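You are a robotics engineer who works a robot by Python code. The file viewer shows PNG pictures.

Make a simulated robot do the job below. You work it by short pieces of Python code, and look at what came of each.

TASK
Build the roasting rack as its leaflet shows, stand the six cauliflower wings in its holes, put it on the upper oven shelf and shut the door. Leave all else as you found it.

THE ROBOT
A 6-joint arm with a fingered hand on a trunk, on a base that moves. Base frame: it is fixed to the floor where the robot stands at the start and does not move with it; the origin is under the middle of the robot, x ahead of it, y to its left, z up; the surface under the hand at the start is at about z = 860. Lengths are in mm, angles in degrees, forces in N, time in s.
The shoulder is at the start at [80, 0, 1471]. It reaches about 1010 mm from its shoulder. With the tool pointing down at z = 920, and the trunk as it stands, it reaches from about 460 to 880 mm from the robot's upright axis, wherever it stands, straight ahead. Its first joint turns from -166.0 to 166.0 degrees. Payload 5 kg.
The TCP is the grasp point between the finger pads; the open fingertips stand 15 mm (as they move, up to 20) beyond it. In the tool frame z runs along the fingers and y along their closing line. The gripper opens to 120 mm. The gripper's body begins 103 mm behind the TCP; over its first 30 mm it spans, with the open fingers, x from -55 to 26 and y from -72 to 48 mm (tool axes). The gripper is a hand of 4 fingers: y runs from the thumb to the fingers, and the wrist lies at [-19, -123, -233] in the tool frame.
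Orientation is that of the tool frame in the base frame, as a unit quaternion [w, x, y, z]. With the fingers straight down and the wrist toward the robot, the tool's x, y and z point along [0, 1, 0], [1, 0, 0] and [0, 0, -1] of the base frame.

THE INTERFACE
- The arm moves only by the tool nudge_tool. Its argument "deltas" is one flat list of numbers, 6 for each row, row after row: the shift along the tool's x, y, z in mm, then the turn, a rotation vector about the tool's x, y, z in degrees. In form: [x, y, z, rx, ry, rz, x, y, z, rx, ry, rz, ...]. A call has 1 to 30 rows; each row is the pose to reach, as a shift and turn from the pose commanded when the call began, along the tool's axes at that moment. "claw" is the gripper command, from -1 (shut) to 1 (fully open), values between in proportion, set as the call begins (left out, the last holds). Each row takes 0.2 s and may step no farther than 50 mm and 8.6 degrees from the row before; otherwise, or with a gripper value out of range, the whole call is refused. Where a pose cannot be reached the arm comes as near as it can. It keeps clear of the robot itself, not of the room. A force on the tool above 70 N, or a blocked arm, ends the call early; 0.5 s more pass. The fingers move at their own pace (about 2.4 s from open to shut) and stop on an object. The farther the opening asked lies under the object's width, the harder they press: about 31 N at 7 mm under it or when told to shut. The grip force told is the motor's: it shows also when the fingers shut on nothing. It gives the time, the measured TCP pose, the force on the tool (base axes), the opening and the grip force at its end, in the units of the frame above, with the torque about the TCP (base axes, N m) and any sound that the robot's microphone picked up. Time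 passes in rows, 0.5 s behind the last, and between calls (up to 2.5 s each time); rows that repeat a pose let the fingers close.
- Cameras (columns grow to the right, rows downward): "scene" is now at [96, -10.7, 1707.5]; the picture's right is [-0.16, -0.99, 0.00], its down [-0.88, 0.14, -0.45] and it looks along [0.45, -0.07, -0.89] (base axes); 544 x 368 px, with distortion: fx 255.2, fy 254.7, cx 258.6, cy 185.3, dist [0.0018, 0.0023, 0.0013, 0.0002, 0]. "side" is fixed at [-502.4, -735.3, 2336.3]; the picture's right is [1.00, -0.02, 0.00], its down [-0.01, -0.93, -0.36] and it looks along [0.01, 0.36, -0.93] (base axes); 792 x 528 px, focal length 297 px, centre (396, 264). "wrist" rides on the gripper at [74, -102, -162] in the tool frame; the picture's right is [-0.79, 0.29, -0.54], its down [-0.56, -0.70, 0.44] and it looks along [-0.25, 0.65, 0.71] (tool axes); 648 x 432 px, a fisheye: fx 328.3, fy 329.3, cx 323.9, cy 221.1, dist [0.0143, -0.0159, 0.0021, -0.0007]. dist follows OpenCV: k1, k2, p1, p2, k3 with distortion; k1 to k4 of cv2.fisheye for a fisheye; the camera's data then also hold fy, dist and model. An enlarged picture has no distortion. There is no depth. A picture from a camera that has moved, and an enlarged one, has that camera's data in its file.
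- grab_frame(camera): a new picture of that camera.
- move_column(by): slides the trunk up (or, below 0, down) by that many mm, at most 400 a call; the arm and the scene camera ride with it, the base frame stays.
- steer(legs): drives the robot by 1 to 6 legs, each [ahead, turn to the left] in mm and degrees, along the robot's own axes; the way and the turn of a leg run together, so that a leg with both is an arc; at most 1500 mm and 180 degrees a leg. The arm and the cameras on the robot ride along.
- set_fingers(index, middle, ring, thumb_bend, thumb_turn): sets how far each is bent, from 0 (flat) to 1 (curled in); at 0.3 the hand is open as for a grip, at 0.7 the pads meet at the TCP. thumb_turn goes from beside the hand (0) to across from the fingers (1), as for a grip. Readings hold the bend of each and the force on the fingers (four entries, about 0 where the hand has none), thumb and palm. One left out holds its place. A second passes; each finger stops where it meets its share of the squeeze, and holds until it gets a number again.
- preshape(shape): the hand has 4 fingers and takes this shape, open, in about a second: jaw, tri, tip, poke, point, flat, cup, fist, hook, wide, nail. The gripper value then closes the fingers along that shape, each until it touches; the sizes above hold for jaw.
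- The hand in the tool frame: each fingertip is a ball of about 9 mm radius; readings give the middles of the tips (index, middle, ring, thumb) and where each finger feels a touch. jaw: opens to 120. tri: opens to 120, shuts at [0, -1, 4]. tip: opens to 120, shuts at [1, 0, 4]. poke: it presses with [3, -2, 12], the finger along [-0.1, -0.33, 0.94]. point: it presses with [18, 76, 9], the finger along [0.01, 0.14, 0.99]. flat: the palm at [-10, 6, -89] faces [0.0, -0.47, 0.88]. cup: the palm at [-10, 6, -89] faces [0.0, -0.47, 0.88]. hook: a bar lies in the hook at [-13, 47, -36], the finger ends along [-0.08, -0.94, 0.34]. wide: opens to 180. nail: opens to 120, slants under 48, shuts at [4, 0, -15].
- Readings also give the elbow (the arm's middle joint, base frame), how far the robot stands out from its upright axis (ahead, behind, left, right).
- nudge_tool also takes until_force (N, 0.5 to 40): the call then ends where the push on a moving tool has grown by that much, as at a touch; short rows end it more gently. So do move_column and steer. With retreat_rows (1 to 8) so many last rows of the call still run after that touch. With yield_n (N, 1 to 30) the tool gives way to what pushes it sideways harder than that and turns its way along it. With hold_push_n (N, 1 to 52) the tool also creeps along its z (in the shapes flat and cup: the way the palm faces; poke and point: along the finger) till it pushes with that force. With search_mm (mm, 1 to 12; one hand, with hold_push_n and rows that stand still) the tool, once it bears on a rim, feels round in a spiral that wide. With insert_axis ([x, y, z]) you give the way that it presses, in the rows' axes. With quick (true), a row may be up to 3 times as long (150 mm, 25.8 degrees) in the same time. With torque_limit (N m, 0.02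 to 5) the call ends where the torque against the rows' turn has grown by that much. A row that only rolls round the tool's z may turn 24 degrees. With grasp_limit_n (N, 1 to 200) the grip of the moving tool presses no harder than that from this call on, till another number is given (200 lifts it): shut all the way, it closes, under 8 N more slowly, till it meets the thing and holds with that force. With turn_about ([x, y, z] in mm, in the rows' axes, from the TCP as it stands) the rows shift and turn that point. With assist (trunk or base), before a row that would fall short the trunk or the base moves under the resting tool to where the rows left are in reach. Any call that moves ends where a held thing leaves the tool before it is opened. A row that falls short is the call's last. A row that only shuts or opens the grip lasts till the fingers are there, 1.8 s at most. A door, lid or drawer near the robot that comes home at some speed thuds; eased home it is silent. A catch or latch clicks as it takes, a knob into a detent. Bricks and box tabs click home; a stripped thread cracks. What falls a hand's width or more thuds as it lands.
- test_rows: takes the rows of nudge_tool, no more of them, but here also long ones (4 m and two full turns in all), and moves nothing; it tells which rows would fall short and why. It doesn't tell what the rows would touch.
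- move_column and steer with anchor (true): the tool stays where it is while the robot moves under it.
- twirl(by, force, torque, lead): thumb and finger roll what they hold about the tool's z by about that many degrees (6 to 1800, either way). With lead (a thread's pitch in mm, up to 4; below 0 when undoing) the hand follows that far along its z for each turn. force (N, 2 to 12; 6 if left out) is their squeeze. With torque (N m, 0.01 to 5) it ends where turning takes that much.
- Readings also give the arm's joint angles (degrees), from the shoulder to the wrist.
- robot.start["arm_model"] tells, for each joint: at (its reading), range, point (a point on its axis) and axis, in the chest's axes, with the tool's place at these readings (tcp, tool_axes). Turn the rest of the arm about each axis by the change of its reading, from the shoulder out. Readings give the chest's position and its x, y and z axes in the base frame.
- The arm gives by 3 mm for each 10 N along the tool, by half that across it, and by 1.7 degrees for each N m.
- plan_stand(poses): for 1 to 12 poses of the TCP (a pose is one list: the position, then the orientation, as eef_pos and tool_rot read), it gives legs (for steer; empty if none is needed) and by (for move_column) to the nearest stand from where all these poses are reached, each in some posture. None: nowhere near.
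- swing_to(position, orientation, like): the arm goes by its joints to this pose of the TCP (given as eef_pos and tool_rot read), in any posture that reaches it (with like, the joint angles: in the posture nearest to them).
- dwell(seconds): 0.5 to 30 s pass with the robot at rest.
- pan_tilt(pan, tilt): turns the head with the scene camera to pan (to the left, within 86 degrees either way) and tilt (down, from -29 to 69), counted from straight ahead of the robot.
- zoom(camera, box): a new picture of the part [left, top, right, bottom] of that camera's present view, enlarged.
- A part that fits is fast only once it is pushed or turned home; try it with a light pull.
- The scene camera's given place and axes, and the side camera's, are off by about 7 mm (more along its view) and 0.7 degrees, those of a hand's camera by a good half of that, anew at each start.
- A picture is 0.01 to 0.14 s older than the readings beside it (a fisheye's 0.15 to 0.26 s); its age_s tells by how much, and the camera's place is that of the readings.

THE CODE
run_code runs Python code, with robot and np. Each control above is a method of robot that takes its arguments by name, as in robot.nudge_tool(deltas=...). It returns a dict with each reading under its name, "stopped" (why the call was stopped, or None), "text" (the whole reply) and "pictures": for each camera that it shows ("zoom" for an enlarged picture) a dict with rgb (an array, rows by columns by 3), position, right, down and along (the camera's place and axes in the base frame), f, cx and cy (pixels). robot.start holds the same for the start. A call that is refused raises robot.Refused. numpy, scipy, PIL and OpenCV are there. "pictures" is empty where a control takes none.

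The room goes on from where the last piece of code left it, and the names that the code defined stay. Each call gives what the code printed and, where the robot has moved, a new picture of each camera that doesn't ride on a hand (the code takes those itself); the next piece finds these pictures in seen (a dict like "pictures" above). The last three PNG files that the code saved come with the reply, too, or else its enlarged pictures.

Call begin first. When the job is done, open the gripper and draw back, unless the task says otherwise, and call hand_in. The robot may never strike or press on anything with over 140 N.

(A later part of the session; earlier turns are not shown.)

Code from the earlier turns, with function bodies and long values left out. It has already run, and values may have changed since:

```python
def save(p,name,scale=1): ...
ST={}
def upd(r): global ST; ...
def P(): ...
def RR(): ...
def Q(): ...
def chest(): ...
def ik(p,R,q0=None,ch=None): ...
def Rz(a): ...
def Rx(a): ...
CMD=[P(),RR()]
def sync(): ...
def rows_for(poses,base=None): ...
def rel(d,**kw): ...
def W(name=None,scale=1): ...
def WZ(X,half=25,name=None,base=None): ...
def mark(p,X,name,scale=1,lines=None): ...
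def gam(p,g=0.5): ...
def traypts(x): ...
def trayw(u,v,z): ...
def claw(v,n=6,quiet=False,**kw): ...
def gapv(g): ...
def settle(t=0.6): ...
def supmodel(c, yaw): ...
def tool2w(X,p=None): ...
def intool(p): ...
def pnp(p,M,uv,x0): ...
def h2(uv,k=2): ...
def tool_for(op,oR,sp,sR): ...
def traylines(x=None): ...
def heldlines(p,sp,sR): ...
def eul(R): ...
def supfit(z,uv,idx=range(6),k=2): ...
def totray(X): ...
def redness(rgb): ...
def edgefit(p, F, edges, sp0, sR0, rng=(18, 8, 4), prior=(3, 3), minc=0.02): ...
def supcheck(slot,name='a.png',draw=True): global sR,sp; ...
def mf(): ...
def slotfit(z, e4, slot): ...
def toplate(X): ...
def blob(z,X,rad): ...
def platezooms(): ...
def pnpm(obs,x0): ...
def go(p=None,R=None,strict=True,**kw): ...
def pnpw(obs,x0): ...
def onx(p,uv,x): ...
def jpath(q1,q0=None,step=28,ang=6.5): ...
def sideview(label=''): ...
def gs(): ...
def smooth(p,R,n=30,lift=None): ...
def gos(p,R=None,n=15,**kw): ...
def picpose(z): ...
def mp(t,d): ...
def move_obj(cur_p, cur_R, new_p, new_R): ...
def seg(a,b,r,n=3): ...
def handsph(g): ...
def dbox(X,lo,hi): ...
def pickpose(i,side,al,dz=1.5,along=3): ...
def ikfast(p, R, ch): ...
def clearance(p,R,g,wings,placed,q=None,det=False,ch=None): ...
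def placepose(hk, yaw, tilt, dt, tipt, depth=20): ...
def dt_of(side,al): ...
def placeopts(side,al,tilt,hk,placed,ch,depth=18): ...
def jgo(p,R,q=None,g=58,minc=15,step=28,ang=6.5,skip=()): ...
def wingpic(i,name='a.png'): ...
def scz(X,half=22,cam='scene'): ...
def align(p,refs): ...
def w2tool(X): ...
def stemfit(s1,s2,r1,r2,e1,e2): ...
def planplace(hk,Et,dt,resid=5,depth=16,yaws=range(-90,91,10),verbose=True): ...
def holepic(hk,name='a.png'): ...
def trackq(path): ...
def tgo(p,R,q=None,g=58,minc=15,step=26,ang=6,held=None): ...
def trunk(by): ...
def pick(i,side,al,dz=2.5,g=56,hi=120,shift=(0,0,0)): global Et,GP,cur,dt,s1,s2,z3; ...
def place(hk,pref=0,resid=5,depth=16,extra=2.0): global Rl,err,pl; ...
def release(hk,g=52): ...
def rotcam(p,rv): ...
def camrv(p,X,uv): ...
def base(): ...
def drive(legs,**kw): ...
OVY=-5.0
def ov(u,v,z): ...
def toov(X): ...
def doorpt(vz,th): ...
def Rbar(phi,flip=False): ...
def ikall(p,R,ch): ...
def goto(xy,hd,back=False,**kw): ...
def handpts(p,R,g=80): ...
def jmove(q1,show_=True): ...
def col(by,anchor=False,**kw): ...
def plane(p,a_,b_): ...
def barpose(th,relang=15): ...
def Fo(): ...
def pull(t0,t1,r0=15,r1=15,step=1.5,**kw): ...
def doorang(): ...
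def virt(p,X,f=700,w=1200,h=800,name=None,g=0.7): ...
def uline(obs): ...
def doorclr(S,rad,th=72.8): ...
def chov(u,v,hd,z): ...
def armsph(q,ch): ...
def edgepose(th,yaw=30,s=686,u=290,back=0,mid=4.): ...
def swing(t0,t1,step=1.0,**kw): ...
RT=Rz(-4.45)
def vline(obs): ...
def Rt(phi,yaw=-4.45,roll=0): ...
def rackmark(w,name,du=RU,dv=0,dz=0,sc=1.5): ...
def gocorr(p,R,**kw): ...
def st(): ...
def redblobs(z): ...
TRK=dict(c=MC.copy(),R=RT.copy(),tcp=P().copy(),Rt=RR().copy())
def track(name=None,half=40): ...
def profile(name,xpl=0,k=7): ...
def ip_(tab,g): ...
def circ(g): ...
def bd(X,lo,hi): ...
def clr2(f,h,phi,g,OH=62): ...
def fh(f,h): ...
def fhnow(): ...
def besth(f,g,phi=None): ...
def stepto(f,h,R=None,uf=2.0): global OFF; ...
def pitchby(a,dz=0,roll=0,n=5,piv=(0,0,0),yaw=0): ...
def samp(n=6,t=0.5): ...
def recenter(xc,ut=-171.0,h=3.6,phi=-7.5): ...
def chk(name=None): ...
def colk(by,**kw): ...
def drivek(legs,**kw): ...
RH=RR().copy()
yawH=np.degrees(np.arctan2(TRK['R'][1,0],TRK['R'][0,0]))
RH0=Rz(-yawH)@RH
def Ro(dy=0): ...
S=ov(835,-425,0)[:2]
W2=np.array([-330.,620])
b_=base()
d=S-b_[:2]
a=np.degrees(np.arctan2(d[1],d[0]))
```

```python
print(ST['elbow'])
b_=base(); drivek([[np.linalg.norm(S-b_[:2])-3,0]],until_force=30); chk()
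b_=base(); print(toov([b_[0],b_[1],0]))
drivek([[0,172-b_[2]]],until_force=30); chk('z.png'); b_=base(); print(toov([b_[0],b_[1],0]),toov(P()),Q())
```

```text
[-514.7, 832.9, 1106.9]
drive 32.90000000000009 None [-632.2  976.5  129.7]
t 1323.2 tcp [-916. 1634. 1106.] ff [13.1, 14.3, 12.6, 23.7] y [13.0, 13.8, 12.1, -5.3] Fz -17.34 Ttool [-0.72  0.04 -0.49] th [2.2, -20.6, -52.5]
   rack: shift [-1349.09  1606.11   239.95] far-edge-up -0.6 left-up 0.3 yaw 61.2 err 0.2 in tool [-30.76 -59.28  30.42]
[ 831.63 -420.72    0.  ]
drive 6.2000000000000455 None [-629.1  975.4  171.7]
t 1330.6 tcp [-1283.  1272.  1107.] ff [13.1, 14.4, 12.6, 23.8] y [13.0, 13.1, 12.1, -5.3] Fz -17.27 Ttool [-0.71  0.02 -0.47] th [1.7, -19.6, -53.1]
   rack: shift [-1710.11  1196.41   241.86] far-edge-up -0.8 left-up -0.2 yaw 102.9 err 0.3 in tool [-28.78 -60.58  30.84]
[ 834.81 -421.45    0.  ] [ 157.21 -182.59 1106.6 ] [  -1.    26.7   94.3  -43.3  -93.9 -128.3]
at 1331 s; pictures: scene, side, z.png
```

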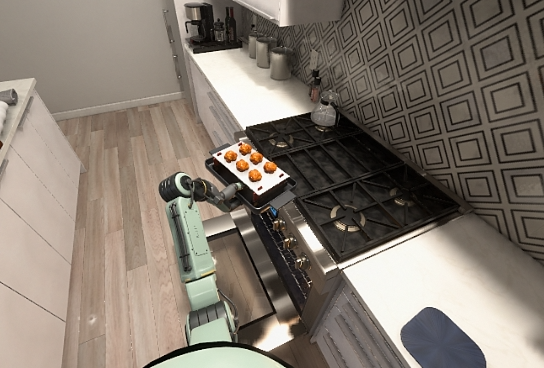

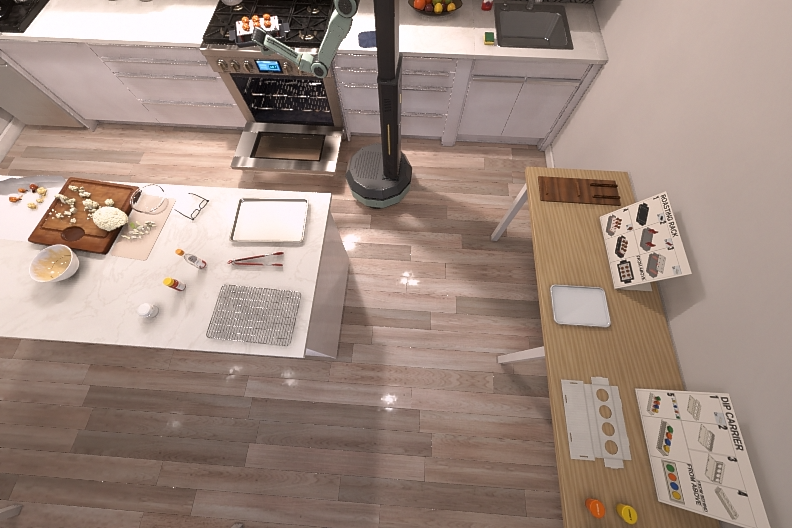

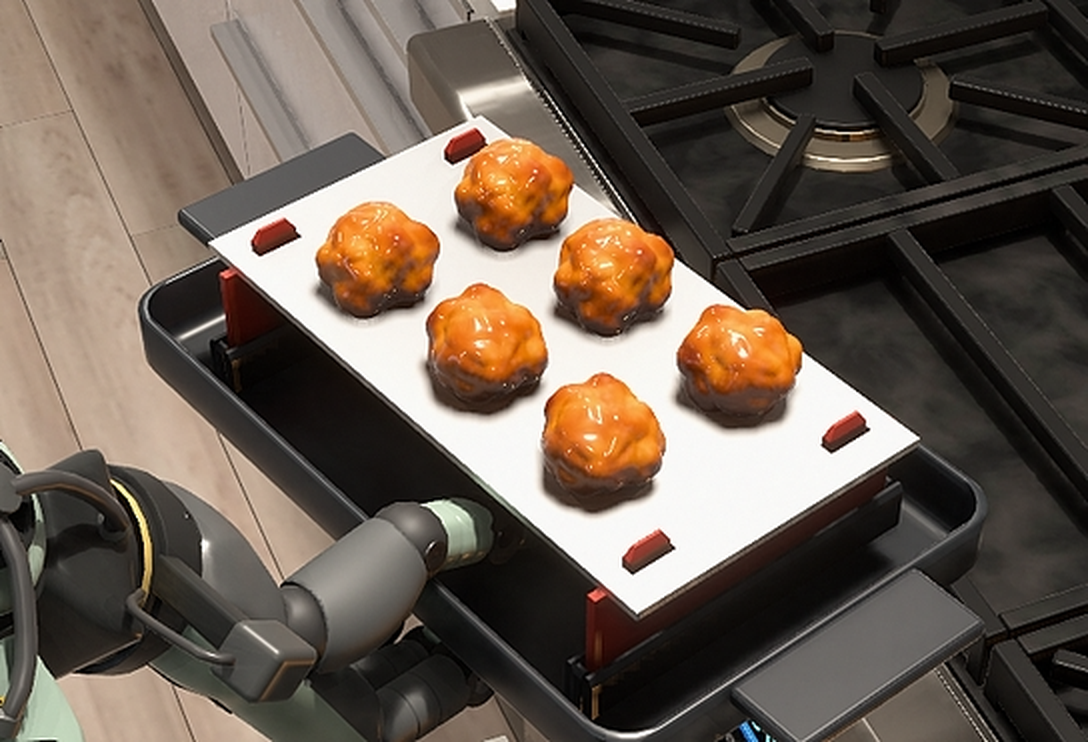

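```python
def relevel():
    global RH0
    R=TRK['R']; yw=np.degrees(np.arctan2(R[1,0],R[0,0])); RH0=R.T@TRK['Rt']; return yw
relevel(); print(RH0.round(3))
cp,cR=chest()
for cz in (900,930,960):
    ch=(np.array([cp[0],cp[1],cz]),cR); out=[]
    for u,v,z,dy in ((175,-300,545,14),(175,-200,540,5),(170,-100,532,0),(170,32,506,0),(140,100,517,0)):
        q,e=ik(ov(u,v,z),Ro(dy),Q(),ch); out.append(str(np.round(q).astype(int).tolist())+(' E%d'%e if e>1 else ''))
    print(cz,*out)
tg=ov(175,-300,1066); print(ik(tg,Ro(14)))
poses=smooth(tg,Ro(14),26); print(robot.test_rows(deltas=rows_for(poses))['text'][:80])
```

```text
[[ 0.08 -0.06  0.99]
 [-1.    0.    0.08]
 [-0.01 -1.   -0.06]]
900 [-14, 27, 92, -51, -103, -116] [-4, 30, 86, -50, -100, -115] [6, 34, 77, -48, -94, -114] [18, 39, 64, -44, -80, -116] [22, 50, 44, -44, -71, -113]
930 [-14, 25, 89, -50, -100, -113] [-4, 28, 83, -49, -97, -111] [6, 33, 74, -48, -91, -111] [18, 38, 60, -45, -76, -113] [22, 51, 38, -46, -66, -109]
960 [-14, 24, 86, -50, -97, -109] [-4, 27, 79, -49, -94, -108] [6, 32, 70, -48, -88, -107] [18, 38, 55, -46, -73, -109] [22, 53, 28, -49, -61, -103]
(array([ -14.36,   25.1 ,   89.2 ,  -50.07, -100.  , -112.83]), 3.0941936117222865e-13)
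every row is in reach
fingertips at the last pose, as now bent (base frame): [[-
at 1331 s; pictures: scene, side
```

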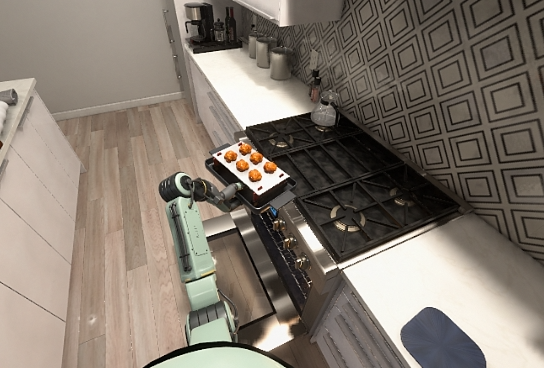

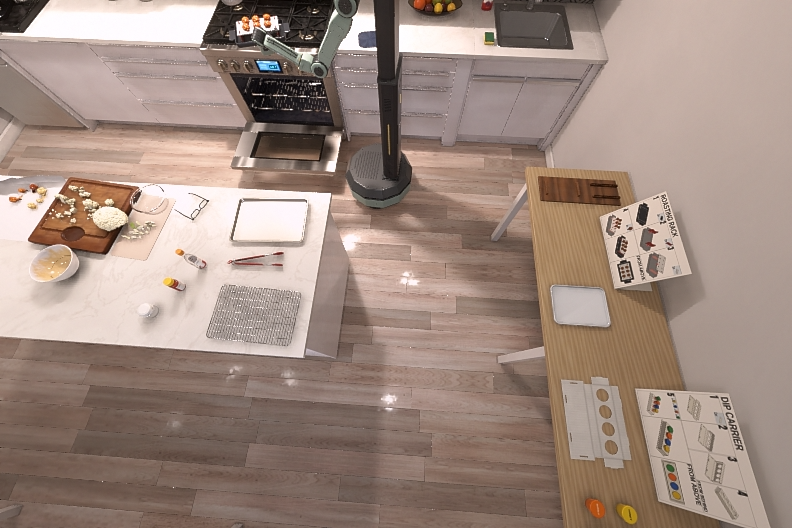

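```python
gos(tg,Ro(14),n=26,quiet=True); chk(); print(toov(P()), toov(TRK['c']))
colk(-260,until_force=15); chk()
colk(-260,until_force=15); chk('z.png'); print(toov(P()),ST['chest position'])
w=W('w.png',1.5)
```

```text
t 1337.0 tcp [-1276.  1154.  1066.] ff [13.0, 14.5, 12.6, 23.6] y [13.0, 13.1, 12.1, -5.3] Fz -17.76 Ttool [-0.7   0.   -0.48] th [1.7, -19.5, -53.2]
   rack: shift [-1692.53  1083.37   203.19] far-edge-up -0.2 left-up -0.0 yaw 99.0 err 0.2 in tool [-28.81 -62.41  33.46]
[ 175.   -299.89 1065.8 ] [ 136.1  -273.72 1126.19]
col 16.700000000000045 None
t 1355.0 tcp [-1277.  1154.   805.] ff [13.0, 14.3, 12.4, 23.5] y [13.0, 13.2, 12.1, -5.3] Fz -17.31 Ttool [-0.71  0.03 -0.47] th [2.5, -19.7, -52.9]
   rack: shift [-1691.5   1083.31   -56.25] far-edge-up -0.7 left-up -0.0 yaw 98.4 err 0.1 in tool [-26.92 -63.3   32.75]
col 16.799999999999955 None
t 1373.0 tcp [-1275.  1154.   546.] ff [13.3, 14.2, 12.3, 23.4] y [13.0, 13.2, 12.1, -5.3] Fz -17.11 Ttool [-0.71  0.06 -0.48] th [0.0, 2.8, 2.0]
   rack: shift [-1690.77  1084.35  -318.35] far-edge-up -1.1 left-up 0.5 yaw 98.1 err 0.2 in tool [-27.58 -60.76  33.97]
[ 175.59 -299.74  545.9 ] [-631.5, 975.9, 931.8]
at 1373 s; pictures: scene, side, z.png, w.png
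```

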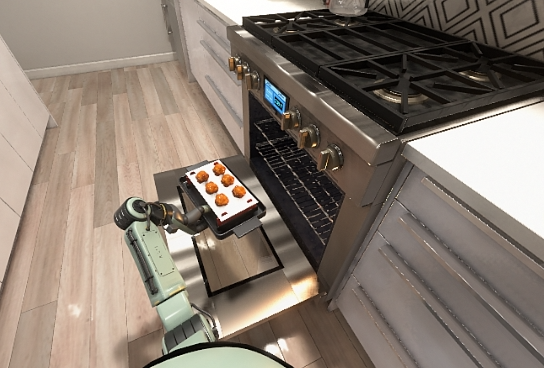

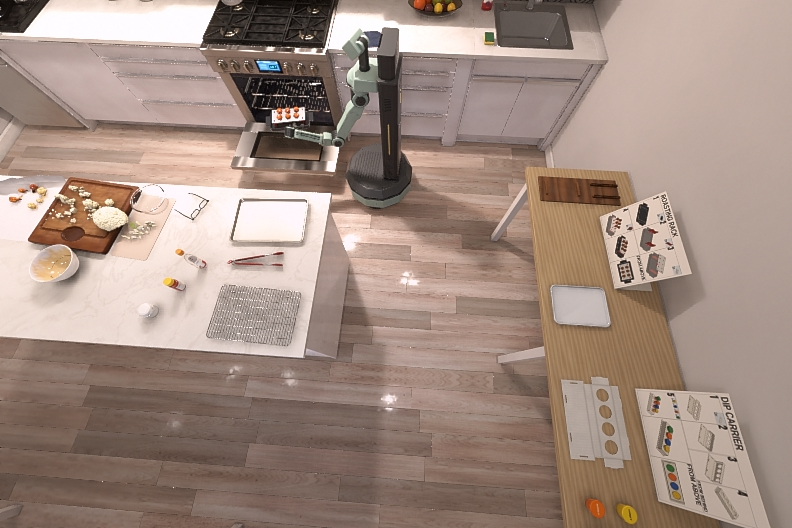

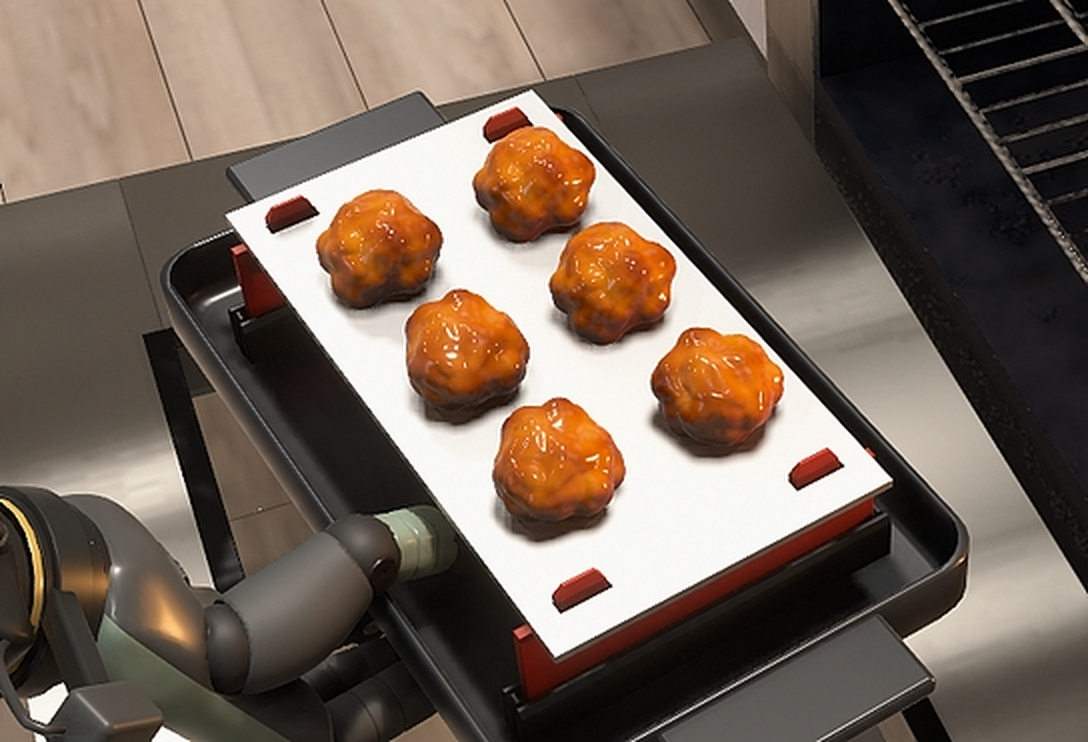

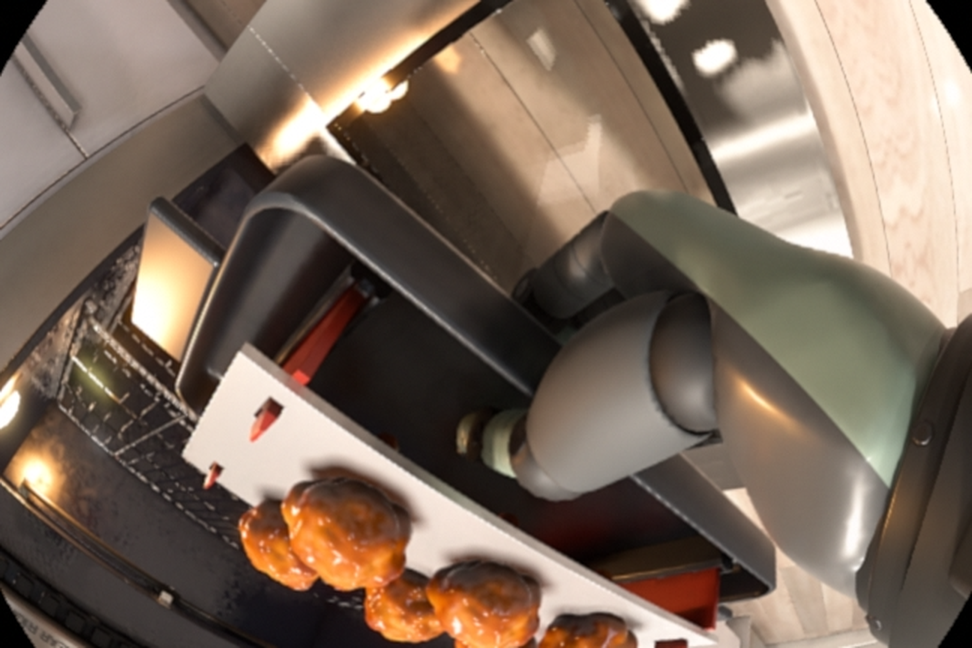

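```python
relevel()
gos(ov(160,-125,536),Ro(0),n=30,quiet=True); chk('z0.png'); print(toov(P()),Q())
L=[[ov(u,52,498) for u in (355,0,-355)],[ov(u,32,670) for u in (360,0,-360)],[ov(355,v,498) for v in (52,542)],[ov(u,221,496) for u in (355,0,-355)]]
w=W(); mark(w,None,'w.png',2,lines=L)
z=scz(ov(150,0,530),60); mark(z,None,'z.png',2,lines=L)
```

```text
t 1380.3 tcp [-1279.  1330.   537.] ff [13.1, 14.3, 12.2, 23.5] y [13.0, 13.2, 12.1, -3.6] Fz -17.52 Ttool [-0.67  0.05 -0.47] th [-0.2, 2.6, 2.1]
   rack: shift [-1684.27  1255.71  -316.14] far-edge-up -3.5 left-up -0.6 yaw 86.0 err 3.8 in tool [-11.81 -71.3   21.47]
[ 156.87 -124.7   536.6 ] [   3.    33.7   72.1  -49.   -91.1 -109.5]
at 1380 s; pictures: scene, side, z0.png, w.png, z.png
```

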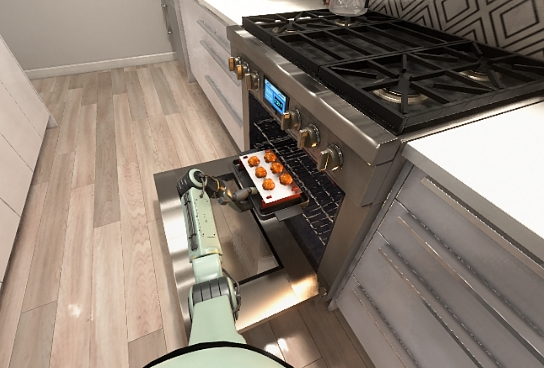

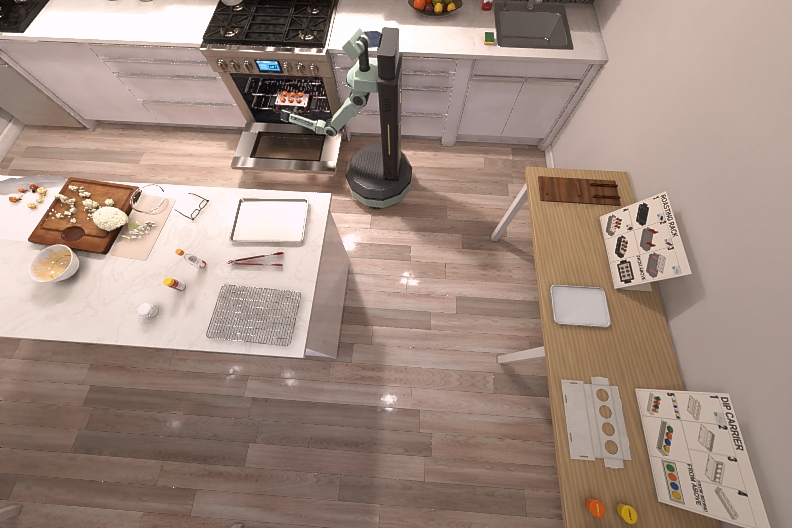

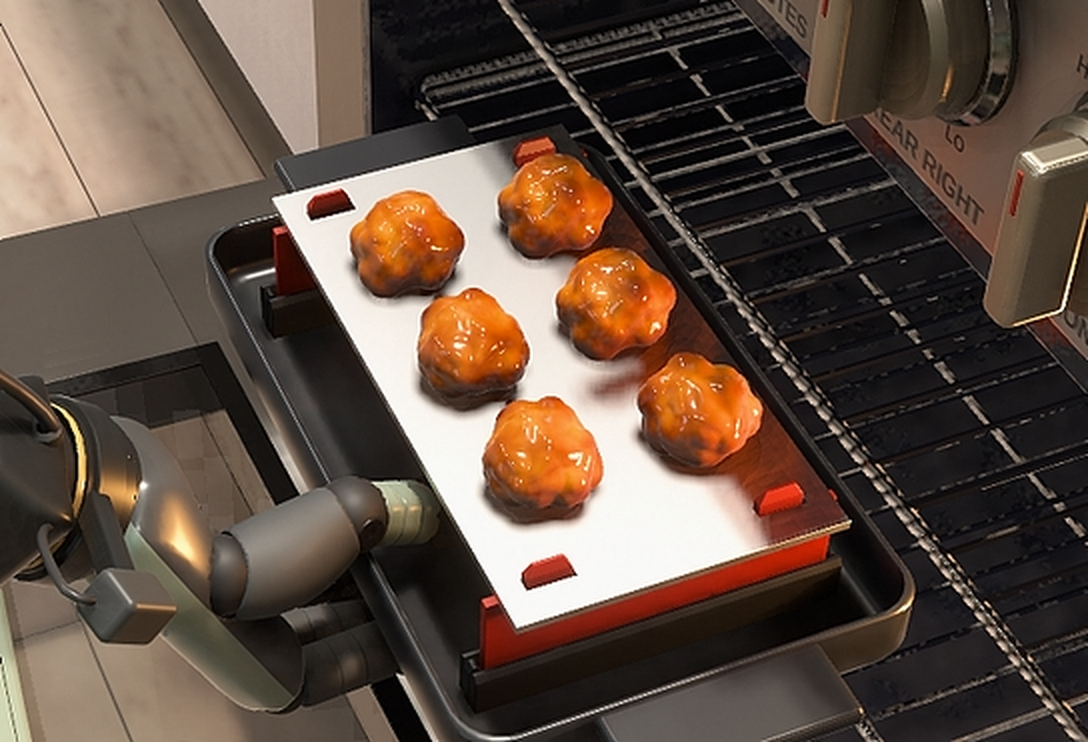

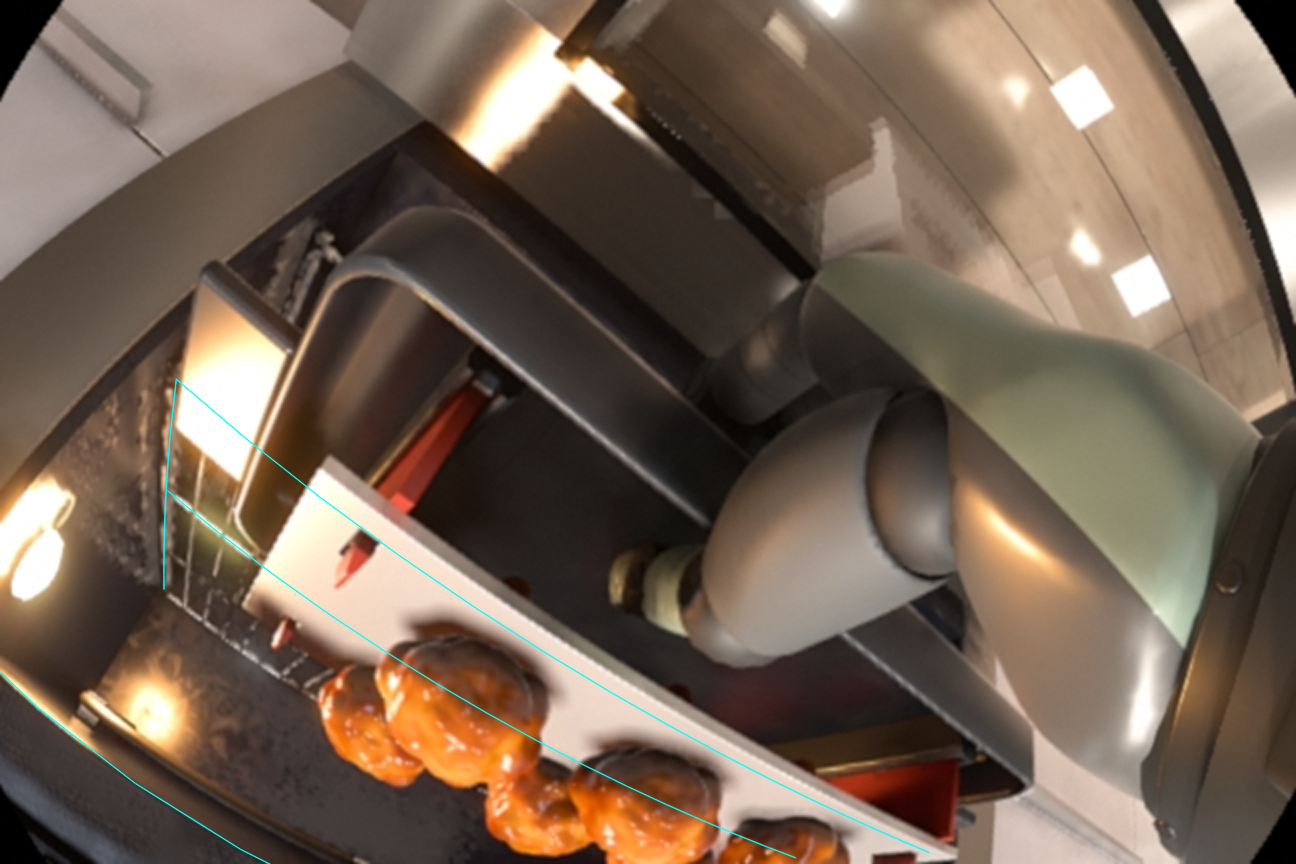

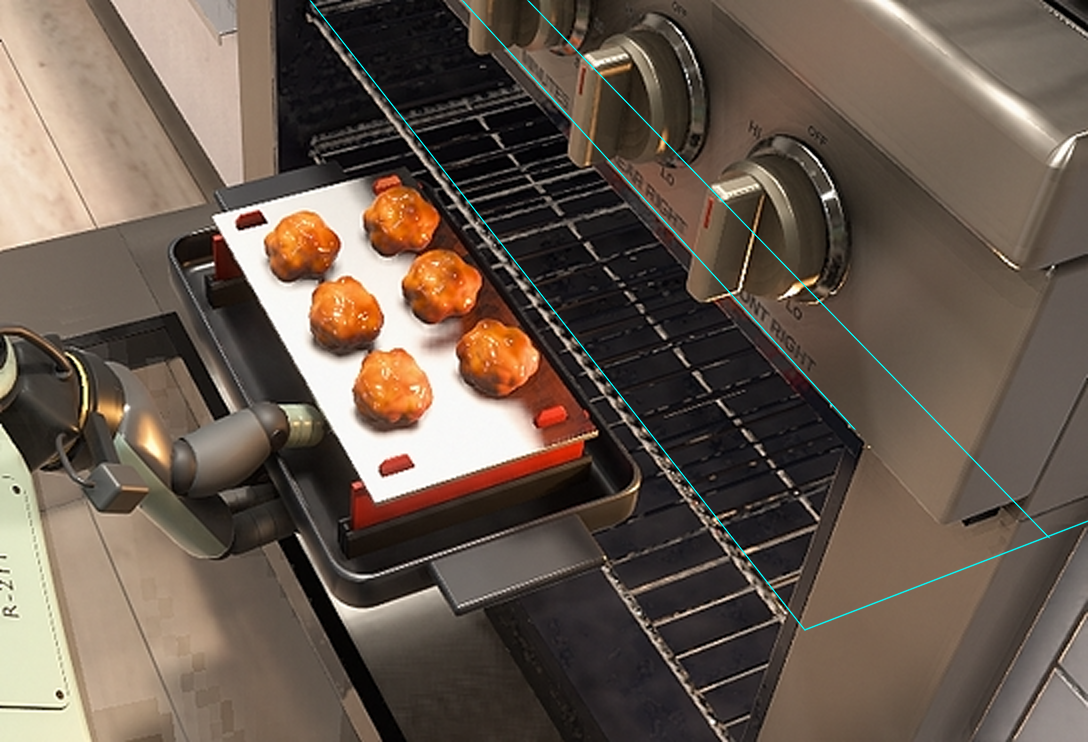

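```python
def chk2():
    settle(0.6); T=ST.get('touch'); print('t',ST['t'],'tcp',toov(P()),'ff',[ST['finger forces'][k] for k in (0,1,2,4)],'tips',ST['fingertips'],'F',Fo(),'Ttool',(np.array(ST['wrist_torque'])@RR()).round(2),'touch',T)
r=go(ov(158,-50,533),step=6,until_force=5,quiet=True); print(r['stopped']); chk2()
if not r['stopped']:
    r=go(ov(158,20,531),step=6,until_force=5,quiet=True); print(r['stopped']); chk2()
w=W(); mark(w,None,'w.png',2,lines=L)
z=scz(ov(150,30,520),40); mark(z,None,'z.png',2,lines=L[:1])
```

```text
None
t 1384.5 tcp [155.77 -50.21 532.6 ] ff [13.1, 14.3, 12.2, 23.6] tips [[9.0, 13.0, 2.9], [-10.1, 13.2, 2.7], [-33.6, 12.1, -2.4], [0.4, -3.6, 2.3]] F [  0.32  -0.2  -17.25] Ttool [-0.65  0.01 -0.47] touch [[8.8, 7.4, 2.9], [-9.8, 6.5, 1.5], [-34.0, 7.0, -2.5], [0.2, 2.6, 2.0]]
None
t 1388.2 tcp [155.68  19.64 530.8 ] ff [13.0, 14.4, 12.3, 23.6] tips [[9.0, 13.0, 2.9], [-10.1, 13.2, 2.7], [-33.6, 12.1, -2.4], [0.4, -3.6, 2.3]] F [  0.27   0.36 -17.24] Ttool [-0.69  0.01 -0.47] touch [[9.6, 7.2, 2.8], [-9.7, 6.6, 0.9], [-33.9, 7.4, -2.9], [0.3, 2.4, 1.1]]
at 1388 s; pictures: scene, side, w.png, z.png
```

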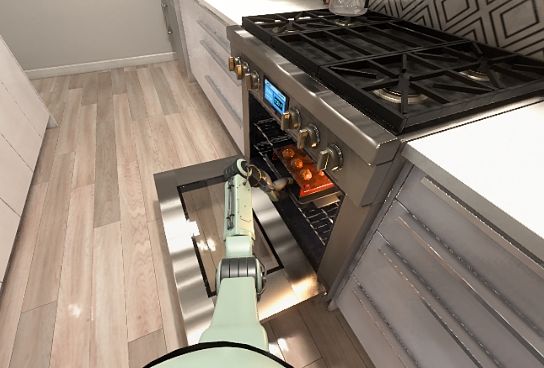

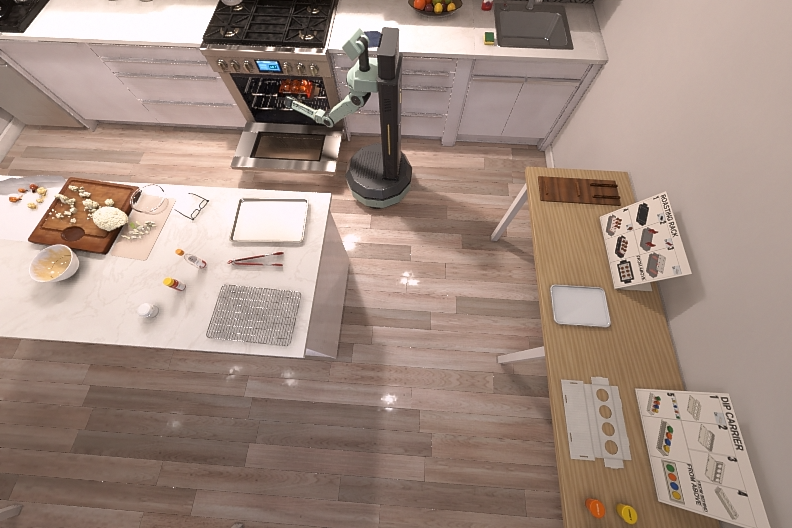

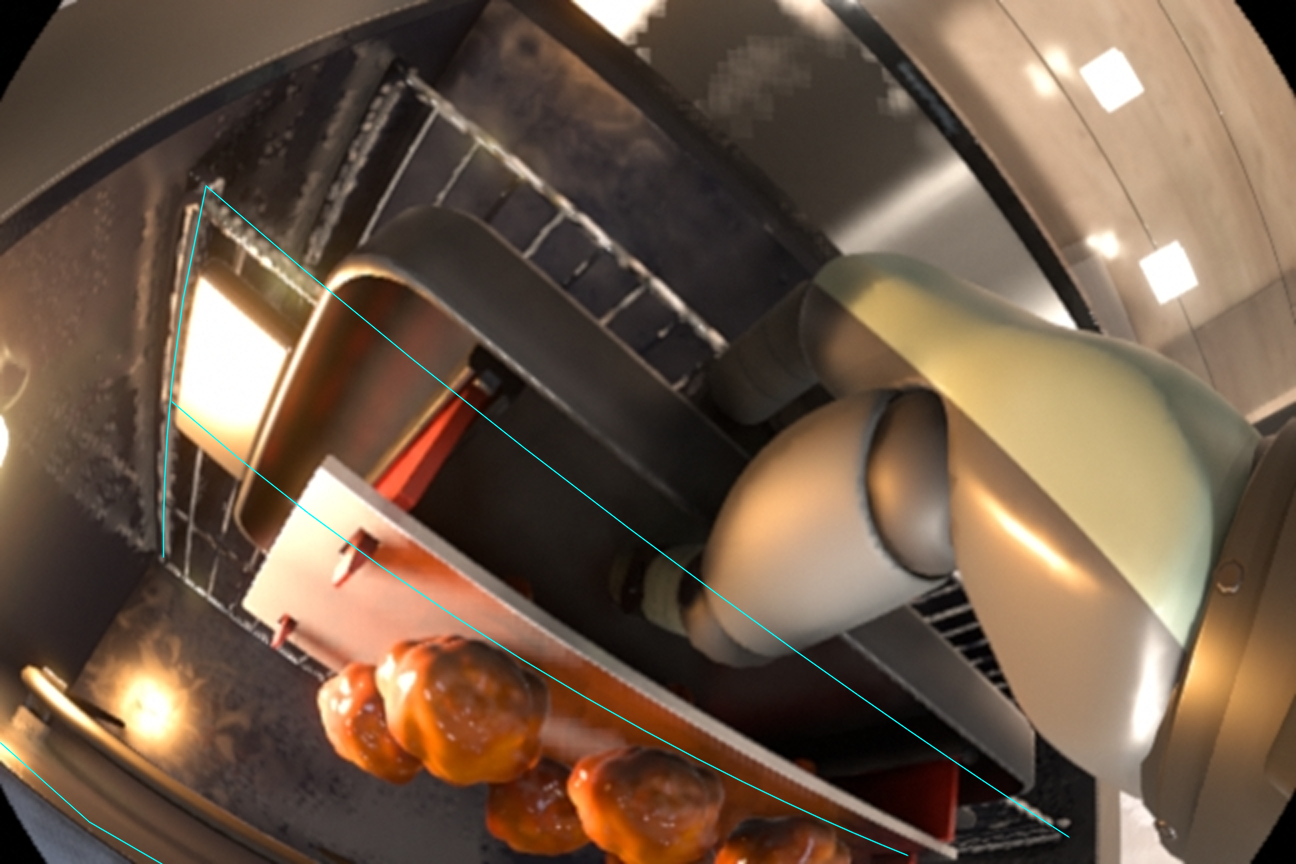

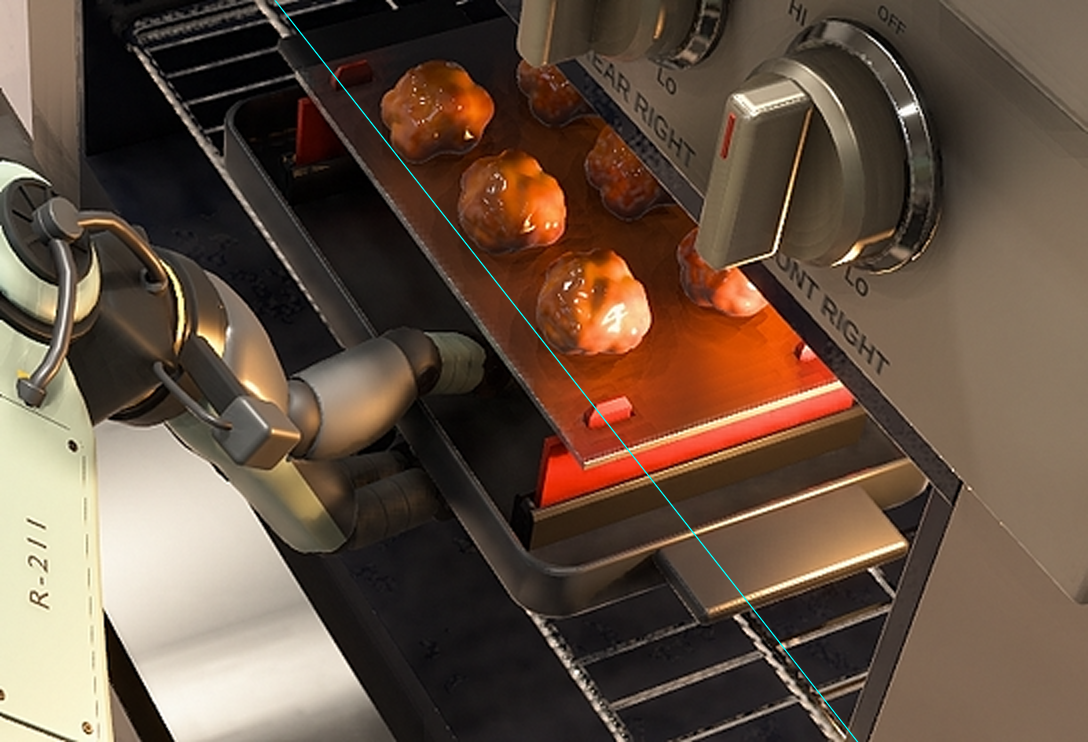

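```python
r=go(ov(158,22,500),step=2.0,until_force=2.5,quiet=True); print(r['stopped']); chk2(); zt_=toov(P())[2]
z=scz(ov(150,30,520),40); mark(z,None,'z.png',2,lines=L[:1])
```

```text
stopped in row 14: the force on the tool changed by as much as was asked; the commanded pose now lies on the row's line, as far along as the tool got
t 1392.1 tcp [154.88  20.78 507.7 ] ff [11.8, 13.8, 13.4, 24.1] tips [[9.0, 13.0, 2.9], [-10.1, 13.2, 2.7], [-34.4, 12.7, -1.9], [0.1, -4.1, 1.8]] F [ -0.19   0.07 -15.11] Ttool [-0.61  0.02 -0.52] touch [[8.9, 6.6, 3.0], [-10.8, 7.0, 1.4], [-34.7, 7.6, -2.6], [-0.2, 2.8, 1.0]]
at 1392 s; pictures: scene, side, z.png
```

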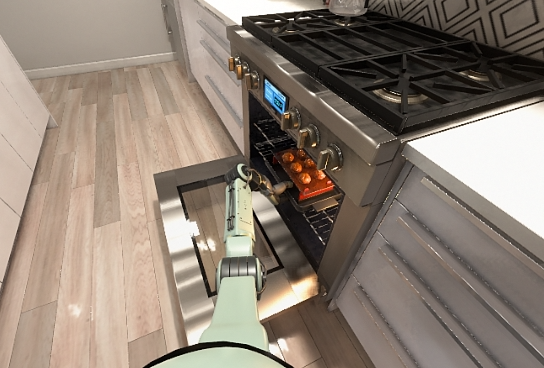

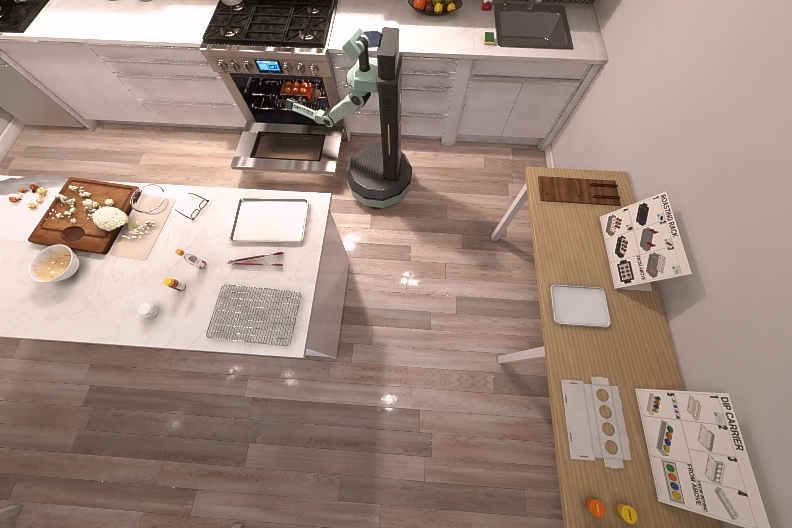

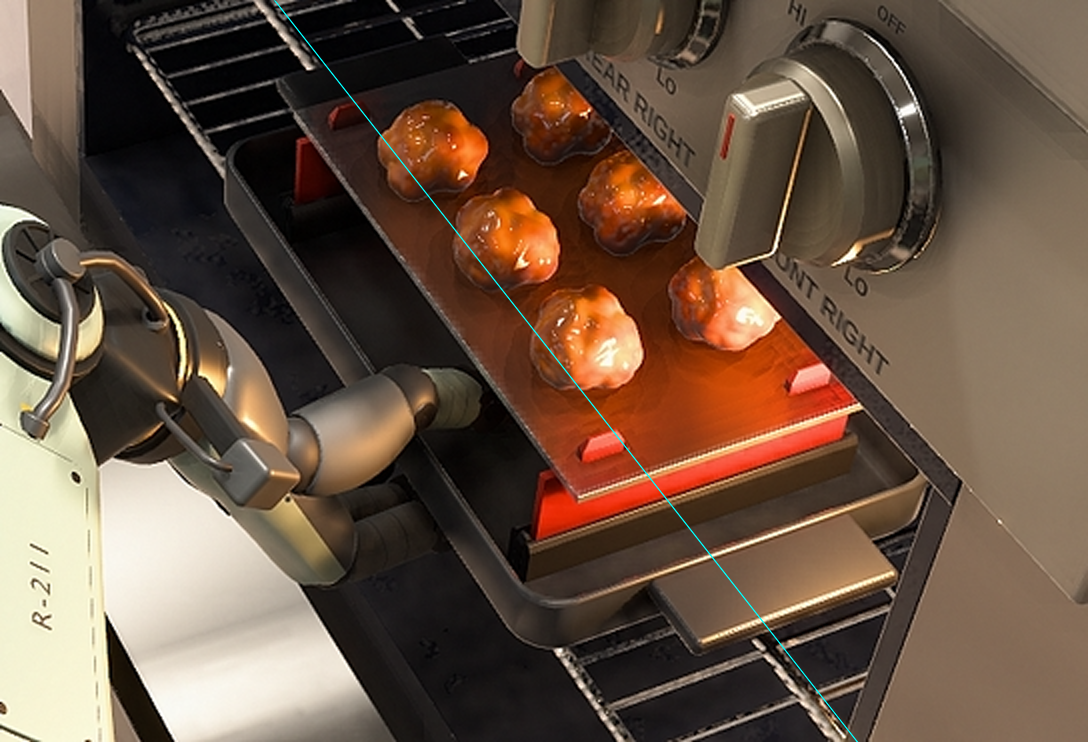

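```python
sync(); gos(CMD[0]+[0,0,4.5],n=3,quiet=True); chk2()
r=rel(Rz(OVY)@np.array([0,32,0]),step=2.0,until_force=2.0,quiet=True); print(r['stopped']); chk2()
```

```text
t 1393.5 tcp [153.47  19.65 512.3 ] ff [13.2, 14.3, 12.6, 23.7] tips [[9.0, 13.0, 2.9], [-10.1, 13.2, 2.7], [-34.0, 12.2, -1.6], [0.0, -3.7, 2.1]] F [  0.21   0.2  -17.24] Ttool [-0.7   0.02 -0.47] touch [[8.4, 7.0, 2.8], [-9.8, 6.8, 0.8], [-33.8, 6.4, -2.4], [0.5, 3.5, 2.0]]
stopped in row 11: the force on the tool changed by as much as was asked; the commanded pose now lies on the row's line, as far along as the tool got
t 1396.8 tcp [154.72  36.32 511.8 ] ff [12.8, 12.8, 11.6, 20.6] tips [[9.1, 14.5, 4.3], [-10.2, 14.7, 1.7], [-34.1, 14.2, -2.1], [2.1, -3.4, 1.6]] F [ -0.25  -0.59 -17.04] Ttool [-0.71  0.03 -0.44] touch [[9.9, 7.8, 3.7], [-9.9, 8.1, 3.2], [-33.2, 7.6, -1.6], [2.9, -20.1, -52.9]]
at 1397 s; pictures: scene, side
```

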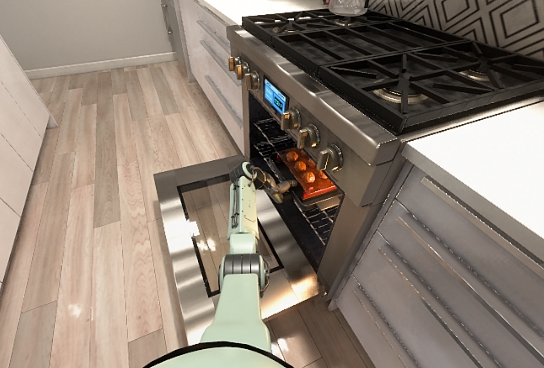

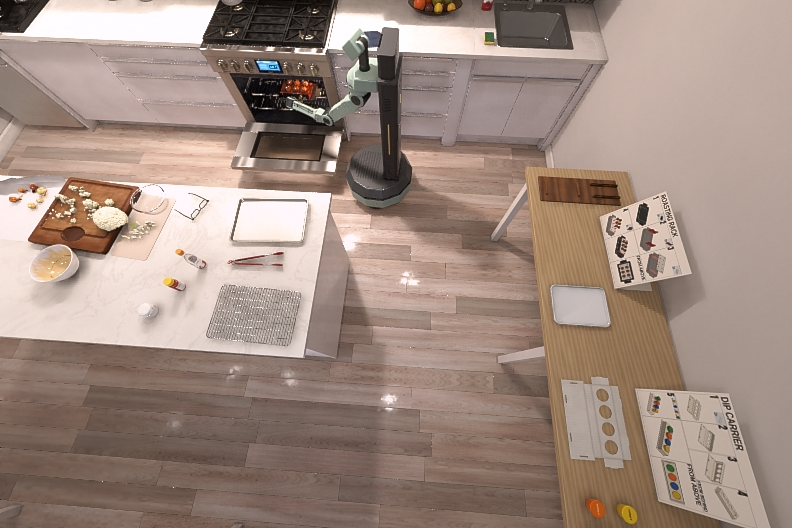

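```python
sync(); print(np.degrees(np.arcsin(RR()[2,2])))
rel(Rz(OVY)@np.array([0,-1.5,0]),quiet=True)
for i in range(2):
    try: pitchby(-2.0,dz=-4.5,n=6)
    except Exception as e: print(e)
    chk2()
print(np.degrees(np.arcsin(RR()[2,2])))
w=W(); mark(w,None,'w.png',2,lines=L)
```

```text
-2.2691878567332995
t 1399.4 tcp [154.38  34.49 509.5 ] ff [9.6, 10.0, 9.8, 18.7] tips [[9.4, 12.7, 4.5], [-10.2, 14.7, 1.7], [-34.1, 14.2, -2.1], [2.1, -3.4, 1.6]] F [ -0.71   0.68 -11.67] Ttool [-0.27  0.06 -0.4 ] touch [[9.3, 6.4, 2.6], [-10.5, 6.5, 0.9], [-33.8, 7.7, -3.4], [1.6, 3.3, 1.9]]
t 1401.7 tcp [154.07  35.76 507.8 ] ff [7.5, 7.6, 8.3, 20.7] tips [[8.6, 11.7, 4.1], [-9.7, 12.3, 1.5], [-34.7, 11.6, -2.5], [1.2, -5.6, 2.4]] F [ 0.55  1.7  -2.55] Ttool [-0.04  0.1  -0.3 ] touch [[8.8, 5.2, 4.1], [-10.6, 5.2, 0.6], [-34.1, 6.4, -3.0], [1.0, 1.7, 3.1]]
-5.267597524361539
at 1402 s; pictures: scene, side, w.png
```

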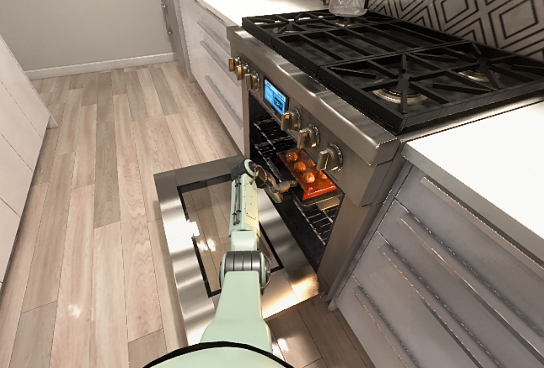

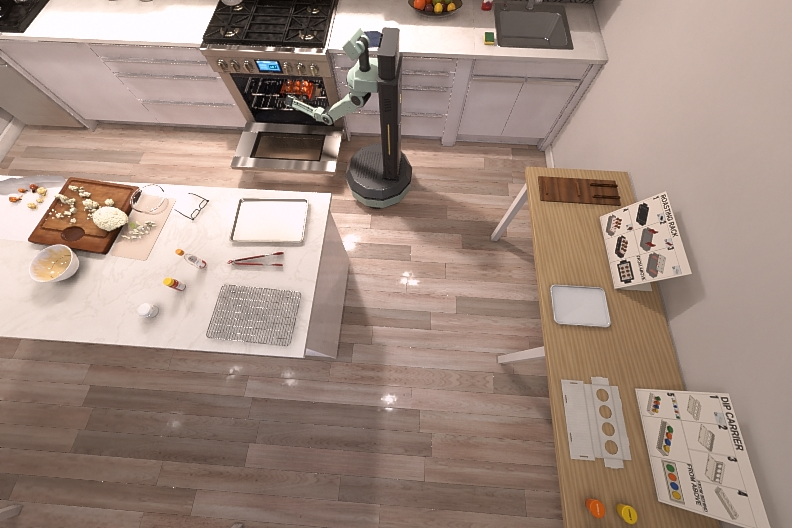

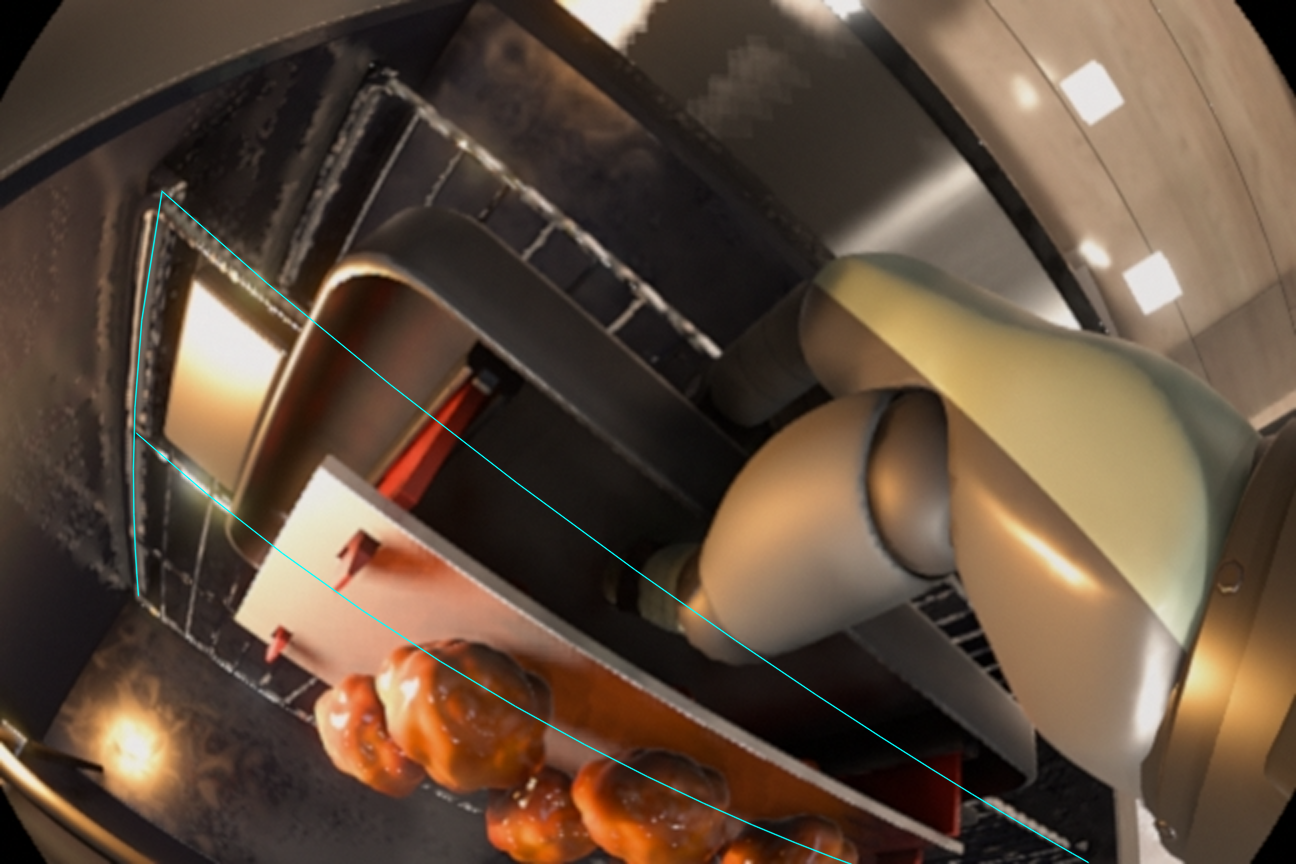

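```python
try: pitchby(-1.5,dz=-1.5,n=4)
except Exception as e: print(e)
chk2(); wR=W()
upd(robot.set_fingers(index=.675,middle=.675,ring=.675,thumb_bend=.675)); settle(1.5); chk2(); print(ST['bend'],ST['finger_gap'])
w=W(); save(np.vstack([wR['rgb'],w['rgb']]),'w.png',1.4)
```

```text
t 1403.1 tcp [155.62  35.2  507.5 ] ff [6.8, 6.6, 7.6, 22.9] tips [[8.5, 11.1, 2.8], [-11.5, 12.3, 1.9], [-34.7, 11.6, -2.5], [1.2, -6.2, 2.7]] F [-1.38  1.45  2.06] Ttool [ 0.06  0.13 -0.29] touch [[8.9, 4.8, 3.0], [-10.8, 5.3, 0.7], [-34.2, 5.4, -3.1], [1.4, 0.8, 2.6]]
t 1407.1 tcp [156.18  34.54 500.4 ] ff [0.0, 0.0, 0.0, 0.5] tips [[6.5, 13.5, 5.1], [-13.5, 13.9, 4.4], [-34.8, 13.8, -0.4], [1.2, -13.6, 1.9]] F [-0.27  0.66  0.3 ] Ttool [-0.   -0.03 -0.02] touch [None, None, None, [1.0, -5.4, 2.4]]
[0.67, 0.67, 0.67, 0.65, 1.0] 13.8
at 1407 s; pictures: scene, side, w.png
```

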